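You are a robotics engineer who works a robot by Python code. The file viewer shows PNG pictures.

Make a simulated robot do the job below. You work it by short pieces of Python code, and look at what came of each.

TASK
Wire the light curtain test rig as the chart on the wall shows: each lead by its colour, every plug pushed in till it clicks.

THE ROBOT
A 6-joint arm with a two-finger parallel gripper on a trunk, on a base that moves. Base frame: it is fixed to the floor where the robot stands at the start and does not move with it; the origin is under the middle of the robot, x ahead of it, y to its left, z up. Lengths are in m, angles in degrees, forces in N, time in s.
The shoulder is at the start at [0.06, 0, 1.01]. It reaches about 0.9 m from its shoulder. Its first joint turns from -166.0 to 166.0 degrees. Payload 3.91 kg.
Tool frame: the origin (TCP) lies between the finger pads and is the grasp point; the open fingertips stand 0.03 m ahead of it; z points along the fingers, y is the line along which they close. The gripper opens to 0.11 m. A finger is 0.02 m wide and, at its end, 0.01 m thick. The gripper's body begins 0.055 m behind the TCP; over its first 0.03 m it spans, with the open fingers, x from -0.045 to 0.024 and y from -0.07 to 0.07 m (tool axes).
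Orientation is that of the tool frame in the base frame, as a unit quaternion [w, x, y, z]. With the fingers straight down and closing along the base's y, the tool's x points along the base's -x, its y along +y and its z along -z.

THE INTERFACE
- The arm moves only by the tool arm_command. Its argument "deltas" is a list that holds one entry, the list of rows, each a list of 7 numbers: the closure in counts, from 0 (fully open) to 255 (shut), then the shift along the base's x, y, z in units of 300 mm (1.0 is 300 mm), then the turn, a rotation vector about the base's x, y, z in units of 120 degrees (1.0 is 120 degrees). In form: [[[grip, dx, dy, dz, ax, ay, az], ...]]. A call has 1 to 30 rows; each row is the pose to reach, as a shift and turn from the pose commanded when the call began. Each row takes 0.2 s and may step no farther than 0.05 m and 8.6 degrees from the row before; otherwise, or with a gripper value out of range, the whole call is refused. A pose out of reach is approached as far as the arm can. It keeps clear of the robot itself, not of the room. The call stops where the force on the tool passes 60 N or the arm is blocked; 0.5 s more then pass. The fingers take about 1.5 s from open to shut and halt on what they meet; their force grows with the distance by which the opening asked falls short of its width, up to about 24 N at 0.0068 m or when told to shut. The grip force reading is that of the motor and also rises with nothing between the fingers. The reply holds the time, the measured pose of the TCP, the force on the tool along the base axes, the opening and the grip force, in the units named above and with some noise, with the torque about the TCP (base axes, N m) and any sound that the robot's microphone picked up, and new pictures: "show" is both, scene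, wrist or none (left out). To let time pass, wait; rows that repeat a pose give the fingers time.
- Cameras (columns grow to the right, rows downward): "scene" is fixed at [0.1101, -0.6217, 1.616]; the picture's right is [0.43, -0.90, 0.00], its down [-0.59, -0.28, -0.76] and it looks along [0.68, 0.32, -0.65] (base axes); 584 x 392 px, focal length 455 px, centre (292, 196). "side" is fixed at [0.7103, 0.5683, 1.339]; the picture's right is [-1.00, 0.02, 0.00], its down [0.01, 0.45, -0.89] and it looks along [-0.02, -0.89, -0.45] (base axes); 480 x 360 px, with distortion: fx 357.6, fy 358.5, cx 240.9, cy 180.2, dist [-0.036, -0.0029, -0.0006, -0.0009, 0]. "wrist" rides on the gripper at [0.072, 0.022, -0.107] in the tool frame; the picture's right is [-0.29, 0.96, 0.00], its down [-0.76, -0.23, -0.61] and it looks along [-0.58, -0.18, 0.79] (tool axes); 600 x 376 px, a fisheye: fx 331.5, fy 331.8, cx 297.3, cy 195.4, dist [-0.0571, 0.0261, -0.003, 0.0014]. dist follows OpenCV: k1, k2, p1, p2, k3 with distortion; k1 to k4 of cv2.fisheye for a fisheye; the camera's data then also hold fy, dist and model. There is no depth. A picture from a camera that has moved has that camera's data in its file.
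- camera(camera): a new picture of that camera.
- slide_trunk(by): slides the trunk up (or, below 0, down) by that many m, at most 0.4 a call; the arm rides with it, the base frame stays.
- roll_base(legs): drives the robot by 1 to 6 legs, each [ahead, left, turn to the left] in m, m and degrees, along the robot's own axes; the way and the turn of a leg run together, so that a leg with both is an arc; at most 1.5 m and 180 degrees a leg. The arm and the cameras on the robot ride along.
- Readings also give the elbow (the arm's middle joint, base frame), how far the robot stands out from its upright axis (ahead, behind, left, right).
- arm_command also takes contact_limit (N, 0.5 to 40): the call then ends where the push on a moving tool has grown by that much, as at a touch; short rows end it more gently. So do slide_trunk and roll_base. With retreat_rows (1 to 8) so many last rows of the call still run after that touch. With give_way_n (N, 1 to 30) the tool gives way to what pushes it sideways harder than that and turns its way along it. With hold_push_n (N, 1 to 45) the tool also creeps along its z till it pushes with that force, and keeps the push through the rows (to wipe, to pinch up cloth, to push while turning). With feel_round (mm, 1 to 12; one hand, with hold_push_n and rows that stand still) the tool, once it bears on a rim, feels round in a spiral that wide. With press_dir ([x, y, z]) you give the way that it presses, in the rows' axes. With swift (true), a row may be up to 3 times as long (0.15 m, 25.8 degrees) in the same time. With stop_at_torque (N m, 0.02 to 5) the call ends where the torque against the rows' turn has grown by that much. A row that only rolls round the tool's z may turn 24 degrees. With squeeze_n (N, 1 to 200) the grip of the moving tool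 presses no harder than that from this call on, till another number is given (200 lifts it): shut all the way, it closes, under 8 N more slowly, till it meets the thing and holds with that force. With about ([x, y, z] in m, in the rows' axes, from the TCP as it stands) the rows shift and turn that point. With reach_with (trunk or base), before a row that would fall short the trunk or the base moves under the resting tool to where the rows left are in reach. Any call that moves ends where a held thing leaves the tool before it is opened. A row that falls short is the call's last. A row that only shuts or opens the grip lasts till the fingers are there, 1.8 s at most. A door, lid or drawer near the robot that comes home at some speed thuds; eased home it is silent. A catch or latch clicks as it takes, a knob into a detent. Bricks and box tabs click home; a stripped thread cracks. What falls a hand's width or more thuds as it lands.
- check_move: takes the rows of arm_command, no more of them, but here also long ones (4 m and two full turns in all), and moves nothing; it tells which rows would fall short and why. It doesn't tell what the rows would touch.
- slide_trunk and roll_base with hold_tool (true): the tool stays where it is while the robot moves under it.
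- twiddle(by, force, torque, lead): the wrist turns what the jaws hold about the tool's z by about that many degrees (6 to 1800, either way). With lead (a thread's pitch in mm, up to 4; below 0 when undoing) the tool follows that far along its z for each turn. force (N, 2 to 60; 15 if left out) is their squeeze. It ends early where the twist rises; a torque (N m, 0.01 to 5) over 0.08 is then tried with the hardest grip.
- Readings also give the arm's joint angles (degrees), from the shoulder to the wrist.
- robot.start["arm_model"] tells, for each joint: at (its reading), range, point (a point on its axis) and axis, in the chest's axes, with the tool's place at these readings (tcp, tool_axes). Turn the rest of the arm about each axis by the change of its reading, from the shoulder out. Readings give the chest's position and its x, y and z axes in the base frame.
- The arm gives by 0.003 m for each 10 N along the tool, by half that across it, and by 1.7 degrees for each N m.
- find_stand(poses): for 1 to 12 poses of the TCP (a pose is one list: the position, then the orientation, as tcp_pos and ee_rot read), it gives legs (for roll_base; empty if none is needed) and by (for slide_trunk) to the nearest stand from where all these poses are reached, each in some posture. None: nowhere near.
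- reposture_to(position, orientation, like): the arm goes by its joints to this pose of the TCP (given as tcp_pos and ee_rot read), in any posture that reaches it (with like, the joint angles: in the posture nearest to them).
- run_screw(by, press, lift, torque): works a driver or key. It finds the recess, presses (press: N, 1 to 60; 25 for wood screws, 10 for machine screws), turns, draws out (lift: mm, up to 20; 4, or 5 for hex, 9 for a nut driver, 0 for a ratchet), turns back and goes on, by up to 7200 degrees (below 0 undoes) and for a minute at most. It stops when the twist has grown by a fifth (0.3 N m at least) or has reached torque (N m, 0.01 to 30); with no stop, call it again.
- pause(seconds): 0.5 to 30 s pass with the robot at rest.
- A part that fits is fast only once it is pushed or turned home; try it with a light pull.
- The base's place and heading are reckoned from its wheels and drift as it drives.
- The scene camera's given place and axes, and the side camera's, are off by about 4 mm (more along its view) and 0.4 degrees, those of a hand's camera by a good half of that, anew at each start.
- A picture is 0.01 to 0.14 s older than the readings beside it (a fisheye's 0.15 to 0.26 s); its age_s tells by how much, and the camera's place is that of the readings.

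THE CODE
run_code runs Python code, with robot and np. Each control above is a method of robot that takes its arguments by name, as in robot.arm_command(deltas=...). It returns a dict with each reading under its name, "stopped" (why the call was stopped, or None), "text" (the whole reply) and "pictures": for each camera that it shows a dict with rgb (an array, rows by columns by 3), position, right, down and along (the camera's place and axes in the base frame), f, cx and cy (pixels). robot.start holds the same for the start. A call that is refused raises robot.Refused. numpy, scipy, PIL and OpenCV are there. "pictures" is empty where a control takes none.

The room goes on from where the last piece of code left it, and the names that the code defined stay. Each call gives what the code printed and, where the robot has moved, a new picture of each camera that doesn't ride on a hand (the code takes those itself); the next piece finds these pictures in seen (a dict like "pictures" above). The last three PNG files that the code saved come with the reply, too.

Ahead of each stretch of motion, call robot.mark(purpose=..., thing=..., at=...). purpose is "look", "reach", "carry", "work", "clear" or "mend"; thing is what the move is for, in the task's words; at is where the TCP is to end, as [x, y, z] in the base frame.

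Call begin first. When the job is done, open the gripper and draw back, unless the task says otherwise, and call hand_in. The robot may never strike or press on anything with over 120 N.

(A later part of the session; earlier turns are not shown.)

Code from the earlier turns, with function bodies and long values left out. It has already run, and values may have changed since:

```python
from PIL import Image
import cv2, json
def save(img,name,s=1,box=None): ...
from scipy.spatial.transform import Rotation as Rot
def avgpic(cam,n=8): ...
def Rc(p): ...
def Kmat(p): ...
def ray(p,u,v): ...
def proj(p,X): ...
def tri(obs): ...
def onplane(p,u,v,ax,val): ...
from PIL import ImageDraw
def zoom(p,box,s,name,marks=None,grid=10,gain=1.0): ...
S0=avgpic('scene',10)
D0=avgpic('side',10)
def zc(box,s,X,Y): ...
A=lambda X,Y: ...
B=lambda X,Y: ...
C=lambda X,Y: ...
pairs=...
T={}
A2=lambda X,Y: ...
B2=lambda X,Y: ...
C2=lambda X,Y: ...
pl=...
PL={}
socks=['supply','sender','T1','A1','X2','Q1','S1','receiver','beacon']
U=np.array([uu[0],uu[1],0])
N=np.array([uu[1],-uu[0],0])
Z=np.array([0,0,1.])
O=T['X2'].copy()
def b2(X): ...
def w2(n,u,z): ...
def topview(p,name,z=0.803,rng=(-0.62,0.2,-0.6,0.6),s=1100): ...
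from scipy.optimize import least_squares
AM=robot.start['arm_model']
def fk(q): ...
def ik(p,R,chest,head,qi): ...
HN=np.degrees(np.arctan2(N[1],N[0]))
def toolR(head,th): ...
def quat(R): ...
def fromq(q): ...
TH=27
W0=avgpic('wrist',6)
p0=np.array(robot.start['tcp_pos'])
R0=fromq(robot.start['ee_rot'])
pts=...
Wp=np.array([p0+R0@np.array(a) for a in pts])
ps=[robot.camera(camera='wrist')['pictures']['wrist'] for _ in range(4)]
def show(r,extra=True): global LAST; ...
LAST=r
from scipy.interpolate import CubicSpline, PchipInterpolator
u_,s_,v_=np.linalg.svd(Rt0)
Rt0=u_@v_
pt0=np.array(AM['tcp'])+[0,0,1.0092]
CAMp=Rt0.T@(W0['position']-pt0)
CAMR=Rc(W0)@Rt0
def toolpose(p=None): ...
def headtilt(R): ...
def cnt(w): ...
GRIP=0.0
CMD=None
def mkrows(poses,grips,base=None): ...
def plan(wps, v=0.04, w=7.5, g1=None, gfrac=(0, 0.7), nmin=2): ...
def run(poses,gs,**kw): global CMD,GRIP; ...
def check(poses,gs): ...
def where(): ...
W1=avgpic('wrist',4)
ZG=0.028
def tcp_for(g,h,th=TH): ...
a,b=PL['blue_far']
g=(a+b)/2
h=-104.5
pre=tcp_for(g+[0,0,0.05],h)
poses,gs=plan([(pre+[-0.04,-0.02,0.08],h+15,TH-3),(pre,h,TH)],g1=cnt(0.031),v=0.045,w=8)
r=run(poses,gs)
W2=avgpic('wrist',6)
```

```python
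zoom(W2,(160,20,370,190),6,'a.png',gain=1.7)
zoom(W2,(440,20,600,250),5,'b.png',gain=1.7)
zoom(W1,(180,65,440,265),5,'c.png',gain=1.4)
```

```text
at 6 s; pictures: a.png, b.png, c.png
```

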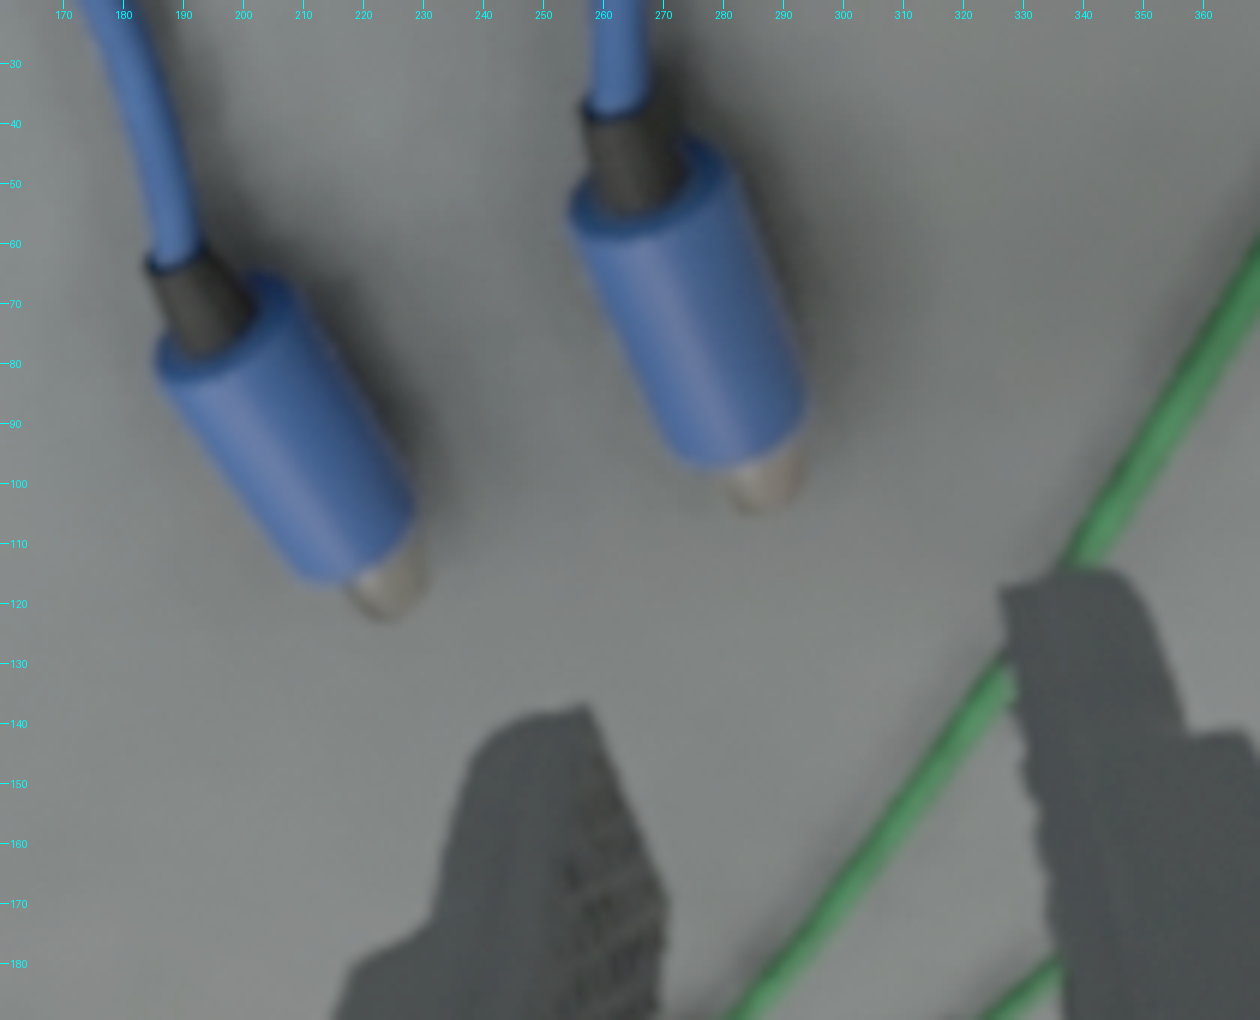

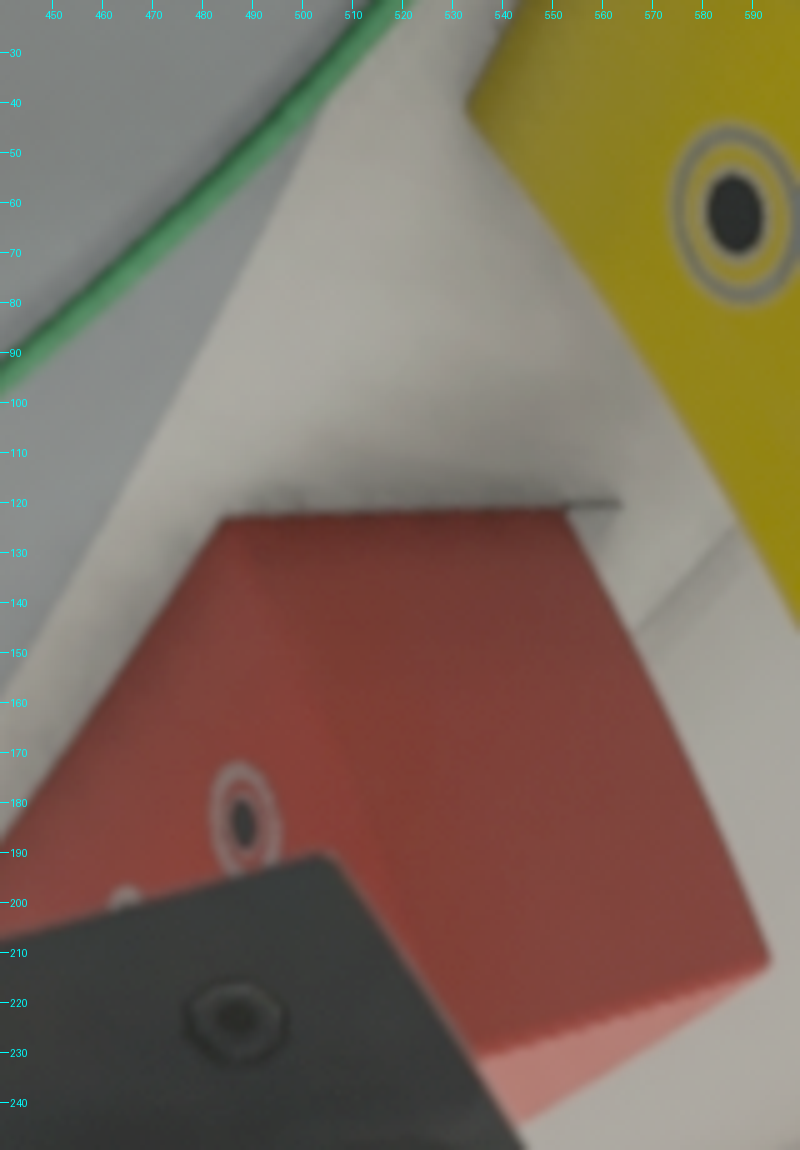

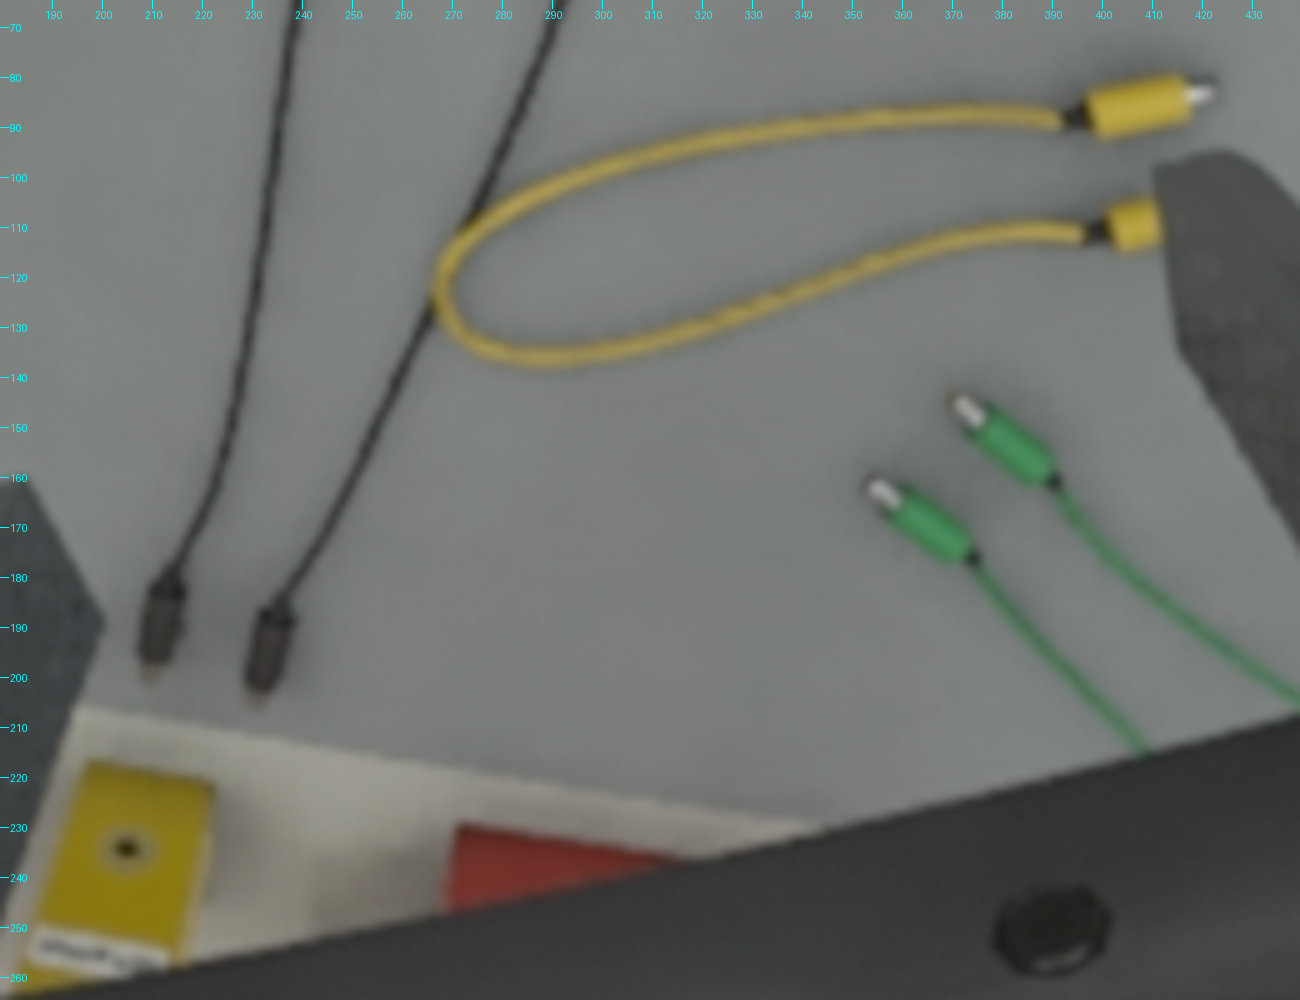

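```python
Wa=lambda X,Y: zc((160,20),6,X,Y); Wb=lambda X,Y: zc((440,20),5,X,Y); Wc=lambda X,Y: zc((180,65),5,X,Y)
PICS={'S':S0,'D':D0,'W1':W1,'W2':W2}
OBS=[]
for k,(a,b) in pairs.items():
    s=0.3 if k in socks else 0.6
    OBS+= [('S',k,a,s),('D',k,b,s)]
for k,(a,b) in pl.items():
    OBS+=[('S',k+'_r',a[0],.6),('D',k+'_r',a[1],.6),('S',k+'_t',b[0],.8),('D',k+'_t',b[1],.8)]
OBS+=[('W2','sender',Wb(735,214),.5),('W2','T1',Wb(244,823),.5),('W2','sender_bot_FR',Wb(465,106),1.2),('W2','relay_bot_FL',Wb(222,516),1.2),('W2','relay_top_BL',Wb(773,961),1.2),
('W2','blue_far_r',Wa(615,100),1),('W2','blue_near_r',Wa(174,255),1),('W2','blue_far_t',Wa(769,493),2),('W2','blue_near_t',Wa(396,598),2),
('W1','receiver',Wc(127,848),.5),('W1','recv_bot_FL',Wc(217,781),1),('W1','recv_bot_FR',Wc(86,760),1),('W1','relay_bot_FR',Wc(456,822),1),
('W1','yel_near_r',Wc(1061,119),.8),('W1','yel_near_t',Wc(1216,92),1),('W1','yel_far_r',Wc(1084,235),.8),
('W1','green_near_r',Wc(1059,486),.8),('W1','green_near_t',Wc(952,398),1),('W1','green_far_r',Wc(978,563),.8),('W1','green_far_t',Wc(868,482),1),
('W1','black_R_r',Wc(176,566),1),('W1','black_R_t',Wc(149,680),1),('W1','black_L_r',Wc(284,596),1),('W1','black_L_t',Wc(255,708),1)]
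TOOLOBS=[([0.01,-0.0154,0.03],Wa(589,702),1.2),([-0.01,-0.0154,0.03],Wa(671,900),1.5),([0.01,0.0154,0.03],Wa(997,587),1.2),
 ([0.01,-0.055,0.03],zc((100,50),3,256,331),1.2),([-0.01,-0.055,0.03],zc((100,50),3,303,419),1.2),([0.01,0.055,0.03],Wc(1152,166),1.2),([-0.01,0.055,0.03],Wc(1178,350),1.5)]
def corr(p,c,wrist):
    q=dict(p);R=Rc(p);q['position']=p['position']+R.T@c[:3]
    R2=Rot.from_rotvec(c[3:]).as_matrix()@R;q['right'],q['down'],q['along']=R2;return q
WT=dict(W0);WT['position']=CAMp;WT['right'],WT['down'],WT['along']=CAMR
X0={k:v for k,v in T.items()}
for k,(a,b) in PL.items(): X0[k+'_r']=a;X0[k+'_t']=b
def bundle(verbose=True):
    global CORR,XB,LINE
    names=sorted({o[1] for o in OBS});ni={k:i for i,k in enumerate(names)}
    x0=np.r_[np.zeros(18),np.concatenate([X0[k] for k in names]),0,0,0.843]
    grp={}
    for c,k,uv,s in OBS: grp.setdefault(c,[]).append((ni[k],uv,s))
    def f(x):
        cs={'S':x[:6],'D':x[6:12],'W':x[12:18]};X=x[18:-3].reshape(-1,3);r=[]
        for c,l in grp.items():
            p=corr(PICS[c],cs[c[0]],0);uv=np.atleast_2d(proj(p,X[[i for i,_,_ in l]]))
            r.append(((uv-np.array([a for _,a,_ in l]))/np.array([s for _,_,s in l])[:,None]).ravel())
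        p=corr(WT,cs['W'],0)
        r.append(((proj(p,[a for a,_,_ in TOOLOBS])-np.array([a for _,a,_ in TOOLOBS]))/np.array([s for _,_,s in TOOLOBS])[:,None]).ravel())
        for c in 'SD': r+= [cs[c][:3]/0.008,cs[c][3:]/np.radians(0.6)]
        r+=[cs['W'][:3]/0.002,cs['W'][3:]/np.radians(0.25)]
        Sx=X[[ni[k] for k in socks]]-O
        r+=[(Sx@N-x[-3]-x[-2]*(Sx@U))/0.0002,(Sx[:,2]-x[-1])/0.0002]
        return np.concatenate(r)
    s=least_squares(f,x0,loss='soft_l1',f_scale=2,x_scale=0.001);x=s.x
    CORR={'S':x[:6],'D':x[6:12],'W':x[12:18]};XB={k:x[18+3*i:21+3*i] for k,i in ni.items()};LINE=x[-3:]
    if verbose:
        print('cost',s.cost,len(s.fun))
        for c in CORR: print(c,CORR[c][:3],np.degrees(CORR[c][3:]))
        print('line',LINE)
        for c,k,uv,sg in OBS:
            e=proj(corr(PICS[c],CORR[c[0]],0),XB[k])-uv
            if np.abs(e).max()>1.8*sg: print('  res',c,k,e)
        print('tool res',(proj(corr(WT,CORR['W'],0),[a for a,_,_ in TOOLOBS])-np.array([a for _,a,_ in TOOLOBS])).round(1).tolist())
bundle()
for k in XB: print(k,b2(XB[k]),b2(XB[k])-b2(X0[k]))
```

```text
cost 15.427079755935356 246
S [-0.0073  0.0038  0.0102] [-0.084   0.0729 -0.1479]
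D [ 0.0053  0.0038 -0.0007] [-0.1316  0.1301  0.0728]
W [ 0.     -0.0008  0.0034] [ 0.1704 -0.0422  0.0115]
line [-0.0082  0.0016  0.8437]
tool res [[0.8, -1.0], [1.5, 1.0], [-1.5, 0.2], [-0.5, -1.3], [1.0, 0.6], [-0.5, -0.1], [-0.5, 1.3]]
A1 [-0.0081  0.0538  0.8436] [-0.0084  0.0037  0.0014]
Q1 [-0.0082 -0.0459  0.8436] [-0.0083  0.0044  0.0012]
S1 [-0.0083 -0.0956  0.8437] [-0.0083  0.005   0.0008]
T1 [-0.008   0.1037  0.8437] [-0.008   0.0031  0.0006]
X2 [-0.0082  0.0041  0.8436] [-0.0082  0.0041  0.0011]
beacon [-0.0088 -0.3757  0.8437] [-0.0085  0.0078  0.0017]
black_L_r [-0.1065 -0.2008  0.8065] [-0.0076  0.0059  0.0018]
black_L_t [-0.054  -0.2066  0.8049] [-0.0077  0.006   0.0023]
black_R_r [-0.1109 -0.2405  0.8059] [-0.0076  0.0067  0.0016]
black_R_t [-0.0585 -0.2466  0.8059] [-0.0079  0.0064  0.0021]
blue_far_r [-0.1878  0.2341  0.8067] [-0.0058  0.0031 -0.0003]
blue_far_t [-0.1771  0.1839  0.8076] [-0.0072  0.0025  0.0011]
blue_near_r [-0.2272  0.2254  0.8066] [-0.0059  0.0022  0.0004]
blue_near_t [-0.2162  0.1763  0.8078] [-0.0072  0.0024  0.0017]
green_far_r [-0.1692  0.0287  0.8064] [-0.007   0.0037  0.0012]
green_far_t [-0.1919 -0.018   0.8069] [-0.0068  0.0031  0.0012]
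green_near_r [-0.2057  0.0456  0.807 ] [-0.0064  0.0032  0.0012]
green_near_t [-0.2284 -0.0005  0.8064] [-0.0063  0.0029  0.0013]
receiver [-0.0086 -0.2456  0.8437] [-0.0082  0.0065  0.0008]
recv_bot_FL [-0.0067 -0.2202  0.7974] [-0.0082  0.0067  0.0017]
recv_bot_FR [-0.0067 -0.2723  0.7976] [-0.008   0.007   0.0023]
relay_bot_FL [-0.0059  0.1321  0.7974] [-0.0083  0.003   0.001 ]
relay_bot_FR [-0.006  -0.1253  0.7981] [-0.0083  0.0055  0.0014]
relay_top_BL [0.0903 0.1326 0.9002] [-0.0079  0.0038 -0.0002]
relay_top_FL [-0.0065  0.1329  0.8997] [-0.0077  0.003  -0.0001]
relay_top_FR [-0.0066 -0.1246  0.8993] [-0.0082  0.0051  0.0004]
sender [-0.0078  0.254   0.8437] [-0.0071  0.0021 -0.0002]
sender_bot_FL [-0.0069  0.2792  0.7987] [-0.0078  0.0022  0.0005]
sender_bot_FR [-0.0061  0.2288  0.7978] [-0.0079  0.0027  0.0002]
supply [-0.0075  0.3838  0.8437] [-0.0075  0.0017 -0.    ]
supply_bot_FR [-0.0057  0.3355  0.7986] [-0.0078  0.0019  0.0003]
supply_top_FL [-0.008   0.4322  0.8844] [-0.0074  0.0013 -0.0007]
supply_top_FR [-0.0056  0.3341  0.8835] [-0.0076  0.0018 -0.0005]
yel_far_r [-0.2943  0.0209  0.8082] [-0.006   0.0034  0.0015]
yel_far_t [-0.3178  0.0656  0.8073] [-0.0057  0.0031  0.0014]
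yel_near_r [-0.3286  0.0018  0.808 ] [-0.0055  0.0031  0.0015]
yel_near_t [-0.3518  0.0464  0.8071] [-0.0049  0.0031  0.0016]
at 6 s; pictures: none, as the robot has not moved
```

```python
def cw(p): return corr(p,CORR['W'],0)
def cs_(p): return corr(p,CORR['S'],0)
def cd_(p): return corr(p,CORR['D'],0)
def circ(c,d,r,n=48):
    d=d/np.linalg.norm(d);a=np.cross(d,Z);a/=np.linalg.norm(a);b=np.cross(a,d);t=np.linspace(0,2*np.pi,n,endpoint=False)
    return c+r*(np.outer(np.cos(t),a)+np.outer(np.sin(t),b))
def hull(p,c,d,r,l0,l1):
    uv=proj(p,np.r_[circ(c+l0*d,d,r),circ(c+l1*d,d,r)]).astype(np.float32)
    return cv2.convexHull(uv*20)[:,0]/20.
def sdist(H,P):
    H=np.array(H,float);E=np.roll(H,-1,0)-H;L=np.linalg.norm(E,axis=1);ok=L>1e-6;H=H[ok];E=E[ok]/L[ok,None]
    n=np.c_[E[:,1],-E[:,0]]
    if ((H.mean(0)-H)*n).sum(1).mean()>0:n=-n
    return ((P[:,None]-H[None])*n[None]).sum(2).max(1)
def dirv(h,pt=0): h=np.radians(h);pt=np.radians(pt);return np.array([np.cos(h)*np.cos(pt),np.sin(h)*np.cos(pt),np.sin(pt)])
def colscore(img,col):
    f=img.astype(np.float32);r,g,b=f[...,0],f[...,1],f[...,2];s=r+g+b+15
    if col=='blue': return (b-(r+g)/2)/s
    if col=='green': return (g-(r+b)/2)/s
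    if col=='yellow': return ((r+g)/2-b)/s
def outline(p,col,seed,thr,k=25):
    sc=cv2.resize(colscore(p['rgb'],col),None,fx=4,fy=4,interpolation=cv2.INTER_CUBIC)
    m=(sc>thr).astype(np.uint8);m=cv2.morphologyEx(m,cv2.MORPH_OPEN,cv2.getStructuringElement(cv2.MORPH_ELLIPSE,(k,k)))
    n,lab=cv2.connectedComponents(m);l=lab[int(seed[1]*4),int(seed[0]*4)]
    assert l>0
    c=max(cv2.findContours((lab==l).astype(np.uint8),cv2.RETR_EXTERNAL,cv2.CHAIN_APPROX_NONE)[0],key=len)[:,0]
    return (c[::4]+.5)/4-.5
def drawplug(p,items,box,s,name,gain=1.6,pts=None):
    zoom(p,box,s,name,gain=gain);im=Image.open(name);d=ImageDraw.Draw(im)
    tr=lambda a:[((x-box[0]+.5)*s,(y-box[1]+.5)*s) for x,y in a]
    for c,dv in items:
        for r,l0,l1,col in [(PR,-PLEN/2,PLEN/2,(255,0,255)),(PINR,PLEN/2,PLEN/2+PINL,(0,255,0)),(0.0035,-PLEN/2-0.01,-PLEN/2,(255,255,0))]:
            H=tr(hull(p,c,dv,r,l0,l1));d.line(H+H[:1],fill=col)
        H=tr(proj(p,circ(c-PLEN/2*dv,dv,PR)));d.line(H+H[:1],fill=(255,0,255))
    if pts is not None:
        for x,y in tr(pts): d.ellipse([x-1,y-1,x+1,y+1],fill=(255,255,255))
    im.save(name)
PR,PLEN,PINR,PINL=0.008,0.03,0.0045,0.012
w=cw(W2);items=[];allp=[]
for k in('blue_far','blue_near'):
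    c0=(XB[k+'_r']+XB[k+'_t'])/2;Pn=outline(w,'blue',proj(w,c0),0.06,13)
    def f(x): return np.r_[sdist(hull(w,np.r_[x[:2],0.8065],dirv(x[2]),x[3],-x[4]/2,x[4]/2),Pn)]
    s=least_squares(f,[c0[0],c0[1],-104.5,0.008,0.03],loss='cauchy',f_scale=0.6,x_scale=[.001,.001,1,.001,.001],diff_step=None,jac=lambda x:np.array([(f(x+e)-f(x-e))/(2*e.sum()) for e in np.diag([2e-4,2e-4,.3,1e-4,2e-4])]).T)
    print(k,s.x,b2(np.r_[s.x[:2],0.8065]),np.median(np.abs(s.fun)));items.append((np.r_[s.x[:2],0.8065],dirv(s.x[2])));allp.append(Pn)
    PR,PLEN=s.x[3],s.x[4]
drawplug(w,items,(160,20,320,140),8,'a.png',pts=np.concatenate(allp))
# socket size
for X,Y in [(733,174),(738,256),(708,215),(764,215),(728,124),(743,307)]:
    o,d=ray(w,*Wb(X,Y));t=((XB['sender']-o)@N)/(d@N);print(b2(o+t*d)-b2(XB['sender']))
```

```text
blue_far [   0.8208   -0.0815 -107.2996    0.008     0.0284] [-0.183   0.2093  0.8065] 0.18001035225404216
blue_near [   0.7826   -0.0702 -107.2191    0.0082    0.0284] [-0.222   0.2011  0.8065] 0.24023748598657058
[-0.      0.0034 -0.0032]
[-0.     -0.0034  0.0037]
[ 0.     -0.0033 -0.0029]
[0.     0.0033 0.0034]
[ 0.      0.0074 -0.0076]
[ 0.     -0.0072  0.0084]
at 6 s; pictures: a.png
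```

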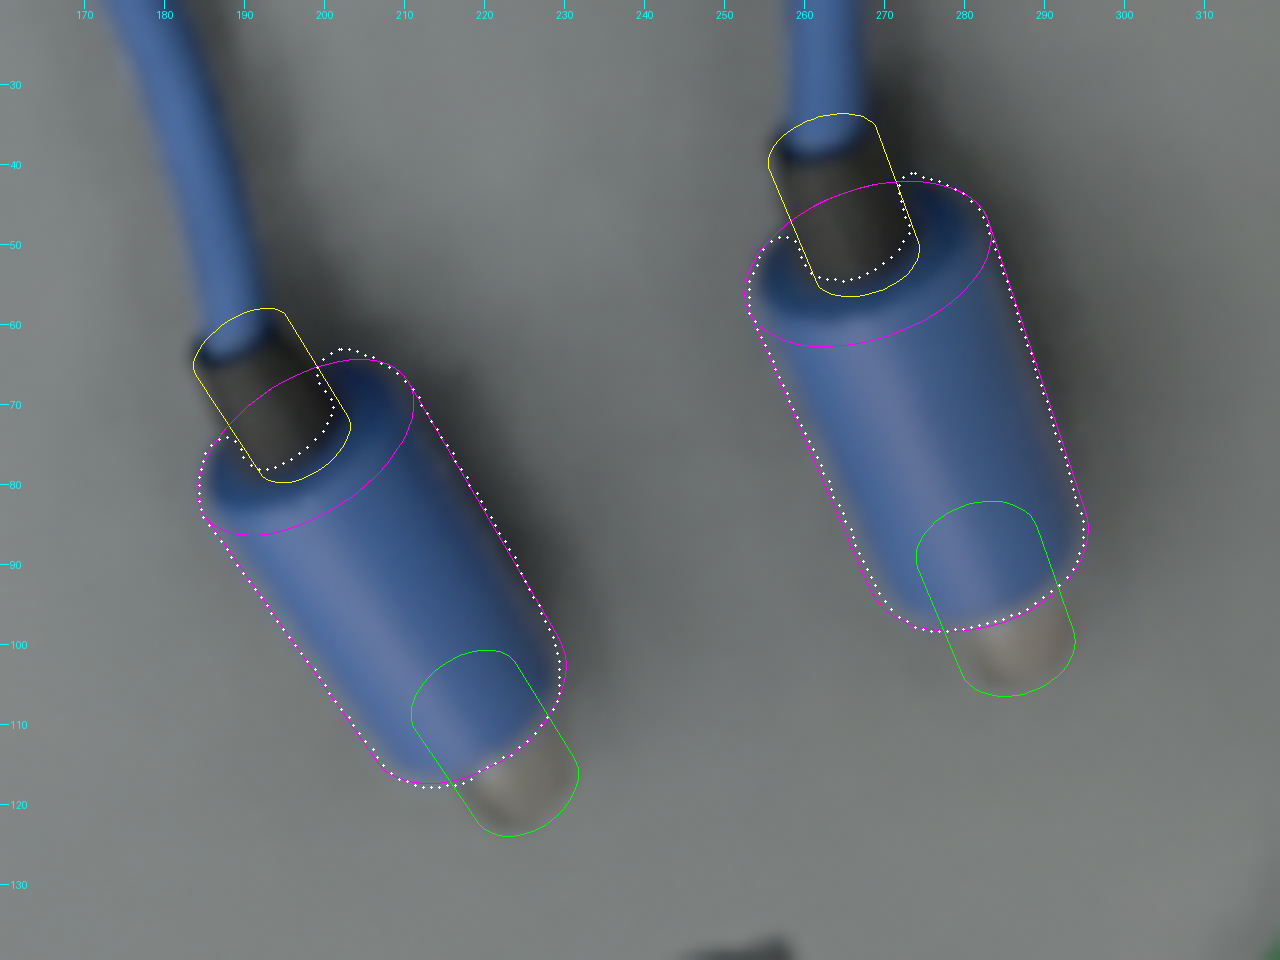

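```python
PR,PLEN=0.008,0.029
g=items[0][0].copy();g[2]=0.8062;h=-106.6
CMD=None
tgt=tcp_for(g,h)
poses,gs=plan([(tgt+[0,0,0.028],h,TH),(tgt+[0,0,0.006],h,TH)],v=0.02)
robot.mark(purpose='reach',thing='blue lead, first plug',at=list(tgt))
r=run(poses,gs);p,R=where()
CMD=None
poses=[(tgt+[0,0,dz],toolR(h,TH)) for dz in np.linspace(0.004,-0.003,6)]
r=run(poses,[GRIP]*len(poses),contact_limit=3);p,R=where()
print('low corner',p+R@[0.01,0.015,0.03],p+R@[0.01,-0.015,0.03])
W3=avgpic('wrist',4)
drawplug(cw(W3),[(g,dirv(h))],(160,60,400,250),5,'a.png')
```

```text
t 7.4 stopped None tcp(b) [-0.1851  0.2202  0.8379] F [-0.3, 0.7, -0.6] gap 0.0307 ff 0.1
   | joints allow a turn about the tool's z of: [50.0, -290.0]
tool [ 0.8254 -0.0714  0.8381] b [-0.1838  0.2204  0.8381] head,tilt,roll [-106.48   26.96    0.15] cmd err [ 0.0009 -0.0021  0.0009]
t 9.0 stopped stopped in row 5: the force on the tool changed by as much as was asked; the commanded pose now lies on the row's line, as far along as the tool got tcp(b) [-0.1883  0.2222  0.8309] F [0.5, -0.8, 0.4] gap 0.0307 ff 0.0
   | joints allow a turn about the tool's z of: [50.0, -290.0]
   | stopped in row 5: the force on the tool changed by as much as was asked; the commanded pose now lies on the row's line, as far along as the tool got
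tool [ 0.823  -0.0683  0.833 ] b [-0.1873  0.2219  0.833 ] head,tilt,roll [-106.44   26.99    0.03] cmd err None
low corner [ 0.8361 -0.0771  0.8017] [ 0.8073 -0.0686  0.8017]
at 9 s; pictures: scene, side, a.png
```

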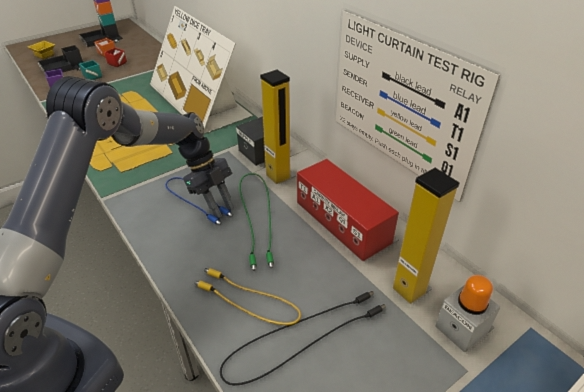

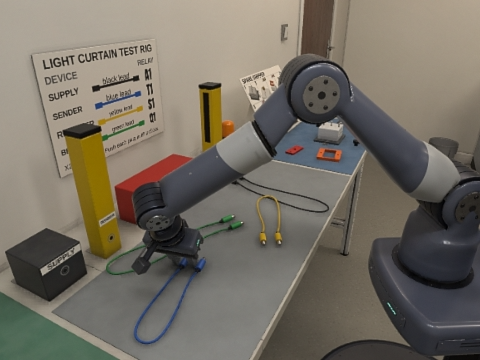

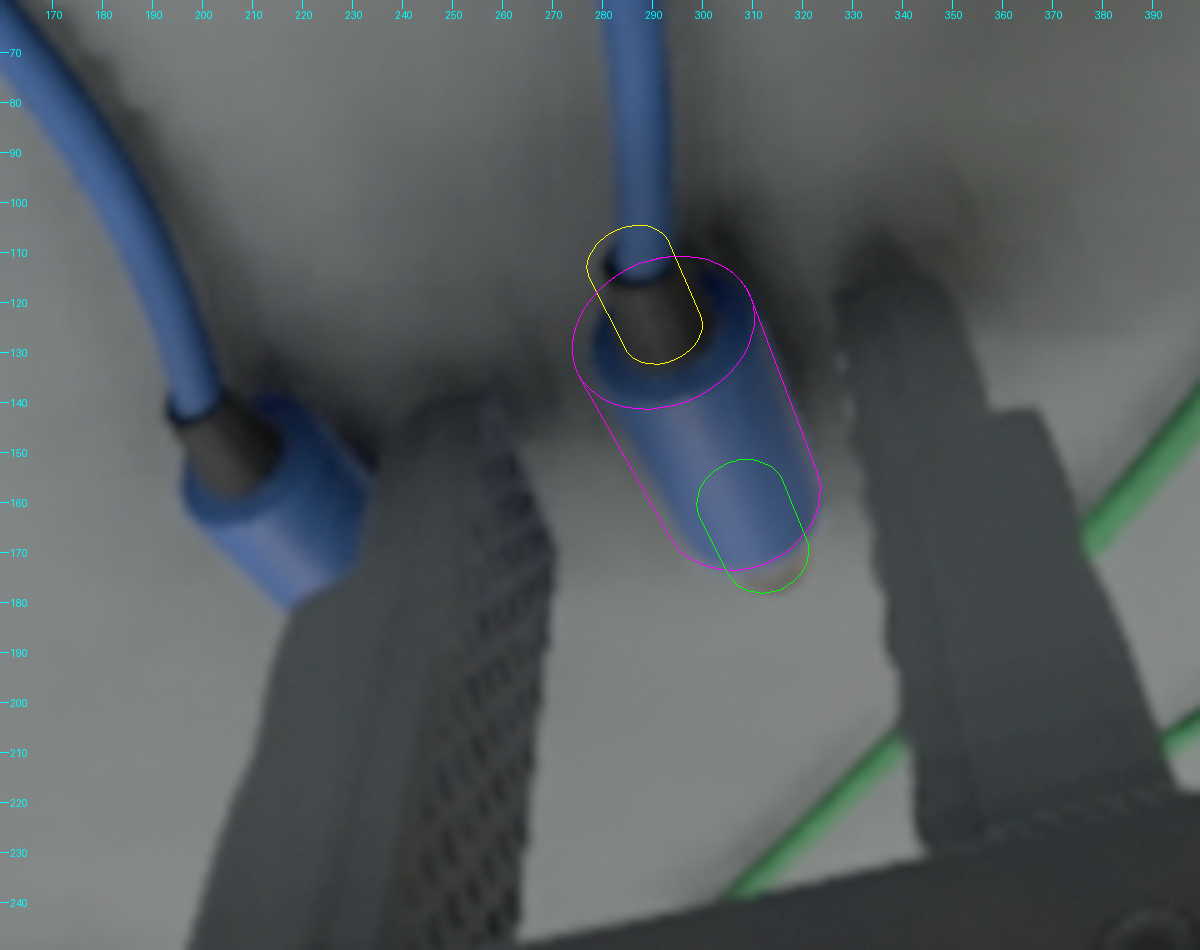

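```python
LOG=[]
def rel(dlist,grips=None,**kw):
    global GRIP,CMD
    grips=grips or [GRIP]*len(dlist)
    rows=[[float(gp)]+[float(x) for x in np.array(d)/0.3]+[0.,0.,0.] for d,gp in zip(dlist,grips)]
    r=robot.arm_command(deltas=[rows],**kw);GRIP=grips[-1]
    if CMD is not None and not r['stopped'] and 'hold_push_n' not in kw: CMD=(CMD[0]+np.array(dlist[-1]),CMD[1])
    else: CMD=None
    return show(r)
def fkpose(r):
    q=np.array(r['joint angles']);a,b,_=fk(q);Ax=np.array(r['chest axes']).T
    return np.array(r['chest position'])+Ax@a
CMD=None
d=0.0025*R[:,1]
robot.mark(purpose='reach',thing='blue lead, first plug',at=list(p+d))
r=rel([d,d],[GRIP+10,255]);p,R=where();print(b2(fkpose(r)),r['joint angles'],r['chest position'])
W4=avgpic('wrist',4);p,R=where()
def wtool(p):
    q=dict(p);q['position']=CAMp;q['right'],q['down'],q['along']=CAMR;return cw(q)
zoom(W4,(220,80,380,220),8,'a.png',gain=1.7)
```

```text
t 9.6 stopped None tcp(b) [-0.1859  0.2217  0.8306] F [-0.2, 0.0, -0.5] gap 0.0137 ff 24.3
   | joints allow a turn about the tool's z of: [50.0, -290.0]
tool [ 0.8262 -0.0698  0.8314] b [-0.1838  0.2221  0.8314] head,tilt,roll [-106.4    26.95    0.11] cmd err None
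[-0.1839  0.2215  0.8327] [-4.1, 60.5, 0.0, 60.8, -26.5, 71.0, 122.6] [0.2204, -0.0285, 1.0109]
tool [ 0.8262 -0.0698  0.8314] b [-0.1838  0.2221  0.8314] head,tilt,roll [-106.4    26.95    0.11] cmd err None
at 10 s; pictures: scene, side, a.png
```

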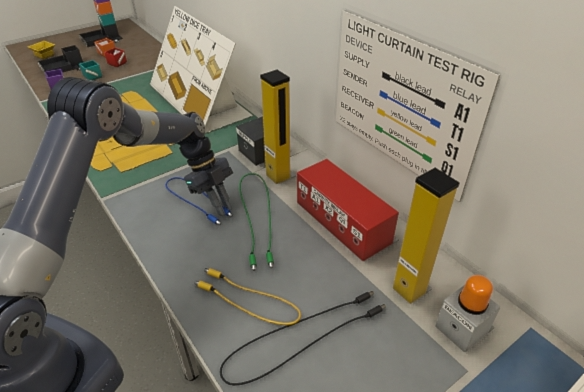

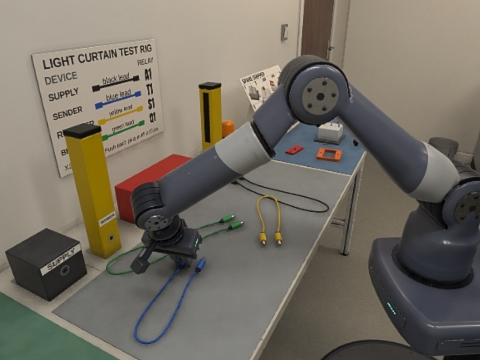

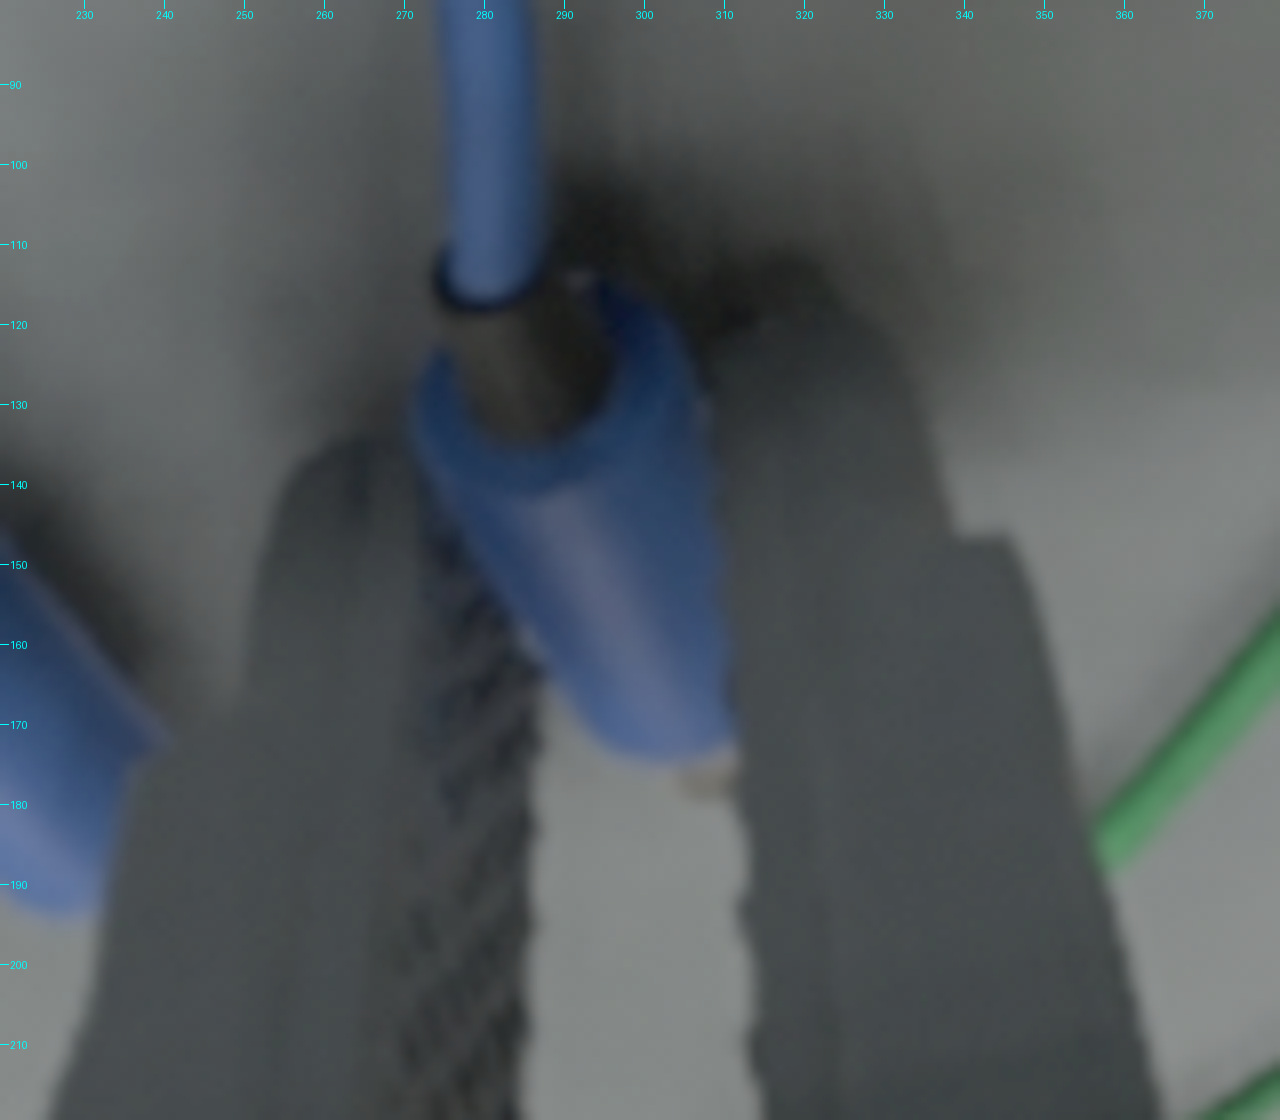

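```python
t_=np.radians(TH);FT=np.array([-np.cos(t_),0,np.sin(t_)]);UT=np.array([-np.sin(t_),0,-np.cos(t_)]);LT=np.array([0,1.,0])
def gripcam(p):  # camera in the grip frame (forward, left, up; origin at the nominal grip point)
    q=wtool(p);M=np.array([FT,LT,UT]);q2=dict(q);q2['position']=M@(q['position']-[0,0,ZG])
    for k in('right','down','along'): q2[k]=M@q[k]
    return q2
gc=gripcam(W4);print(gc['position'])
drawplug(gc,[(np.zeros(3),dirv(0))],(220,80,380,220),8,'a.png')
offs=[(0.03,0,0),(0.045,0,0),(0.06,0,-0.03),(0.06,0,-0.04),(0.05,0,-0.04),(0.06,0,-0.05),(0.06,-0.01,0),(0.06,-0.01,-0.015),(0.05,-0.008,-0.005),(0.06,-0.03,-0.02),(0.06,0.03,-0.02),(0.06,0.02,-0.04),(0.06,-0.02,-0.04)]
for o in offs: print(o,proj(gc,o))
zoom(W4,(150,30,450,260),4,'b.png',gain=1.7,marks=proj(gc,offs))
```

```text
[-0.1227  0.0212  0.0854]
(0.03, 0, 0) [311.829  176.6504]
(0.045, 0, 0) [317.5778 188.45  ]
(0.06, 0, -0.03) [314.8483 157.7435]
(0.06, 0, -0.04) [312.4607 145.3683]
(0.05, 0, -0.04) [309.0571 137.2317]
(0.06, 0, -0.05) [310.1698 133.6282]
(0.06, -0.01, 0) [306.8323 202.4279]
(0.06, -0.01, -0.015) [303.4113 181.2461]
(0.05, -0.008, -0.005) [304.9498 187.7106]
(0.06, -0.03, -0.02) [272.9685 181.8911]
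(0.06, 0.03, -0.02) [362.853  159.6443]
(0.06, 0.02, -0.04) [341.3575 138.0926]
(0.06, -0.02, -0.04) [284.0511 152.8044]
at 10 s; pictures: a.png, b.png
```

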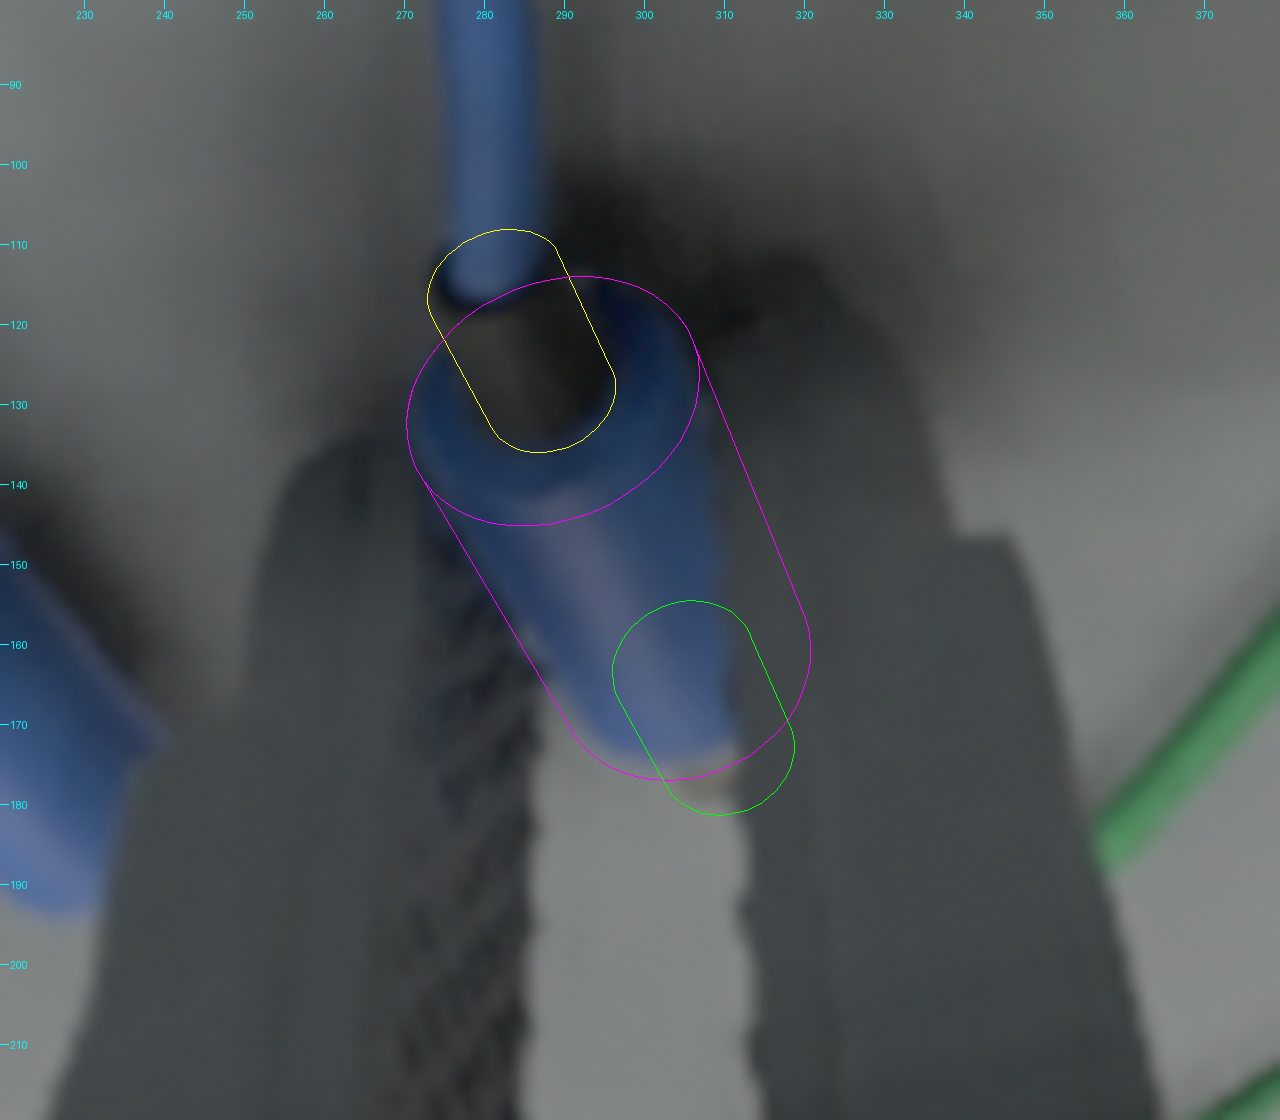

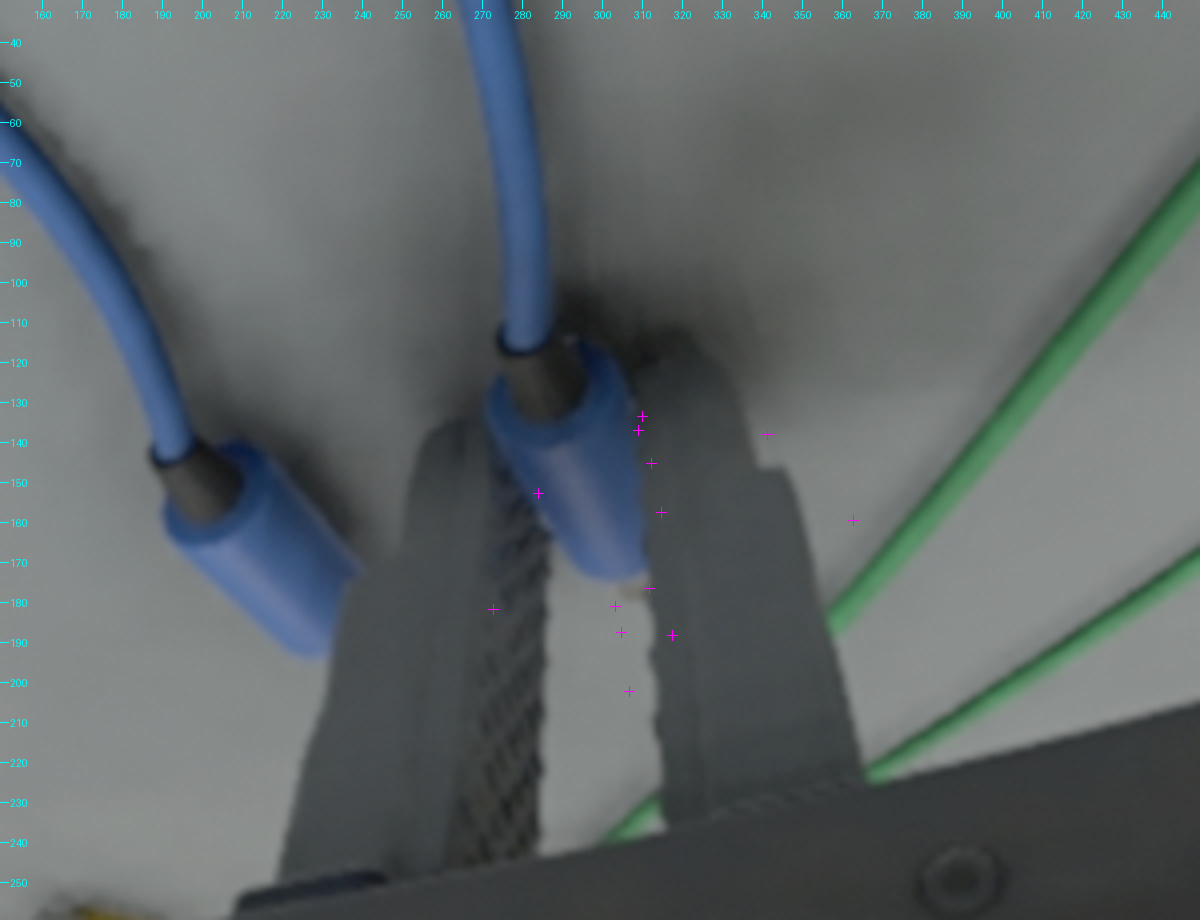

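```python
SOCK={k:XB[k].copy() for k in socks}
HI=HN+0.1
def est(r,Wp=None):
    p,R=toolpose(Wp);return (np.array(r['tcp_pos'])+p)/2,R
VIEW=np.array([-0.055,0.012,0.002])
def viewpt(k): return SOCK[k]+VIEW[0]*N+VIEW[1]*U+VIEW[2]*Z
p,R=est(r);CMD=(p,toolR(h,TH))
v=tcp_for(viewpt('sender'),HI)
poses,gs=plan([(p+[0,0,0.035],h+3,TH),(tcp_for(w2(-0.115,0.255,0.862),HI-15),HI-15,TH),(v,HI,TH)],v=0.03,w=7)
check(poses,gs)
robot.mark(purpose='carry',thing='blue lead plug to the SENDER socket',at=list(v))
r=run(poses,gs);where()
W5=avgpic('wrist',6);w=cw(W5)
zoom(W5,(220,80,380,260),7,'a.png',gain=1.7,marks=[proj(w,SOCK['sender'])]+list(proj(w,circ(SOCK['sender'],N,0.01,16))))
zoom(W5,(0,0,600,376),2,'b.png',gain=1.4,grid=50,marks=proj(w,[SOCK[k] for k in socks]))
```

```text
14 every row is in reach
t 12.8 stopped None tcp(b) [-0.0758  0.2669  0.8714] F [-0.1, 0.5, 0.1] gap 0.0136 ff 23.9
   | joints allow a turn about the tool's z of: [130.0, -210.0]
tool [ 0.944  -0.083   0.8715] b [-0.0739  0.2665  0.8715] head,tilt,roll [-28.14  26.93   0.05] cmd err [ 0.0017 -0.0002  0.0009]
at 13 s; pictures: scene, side, a.png, b.png
```

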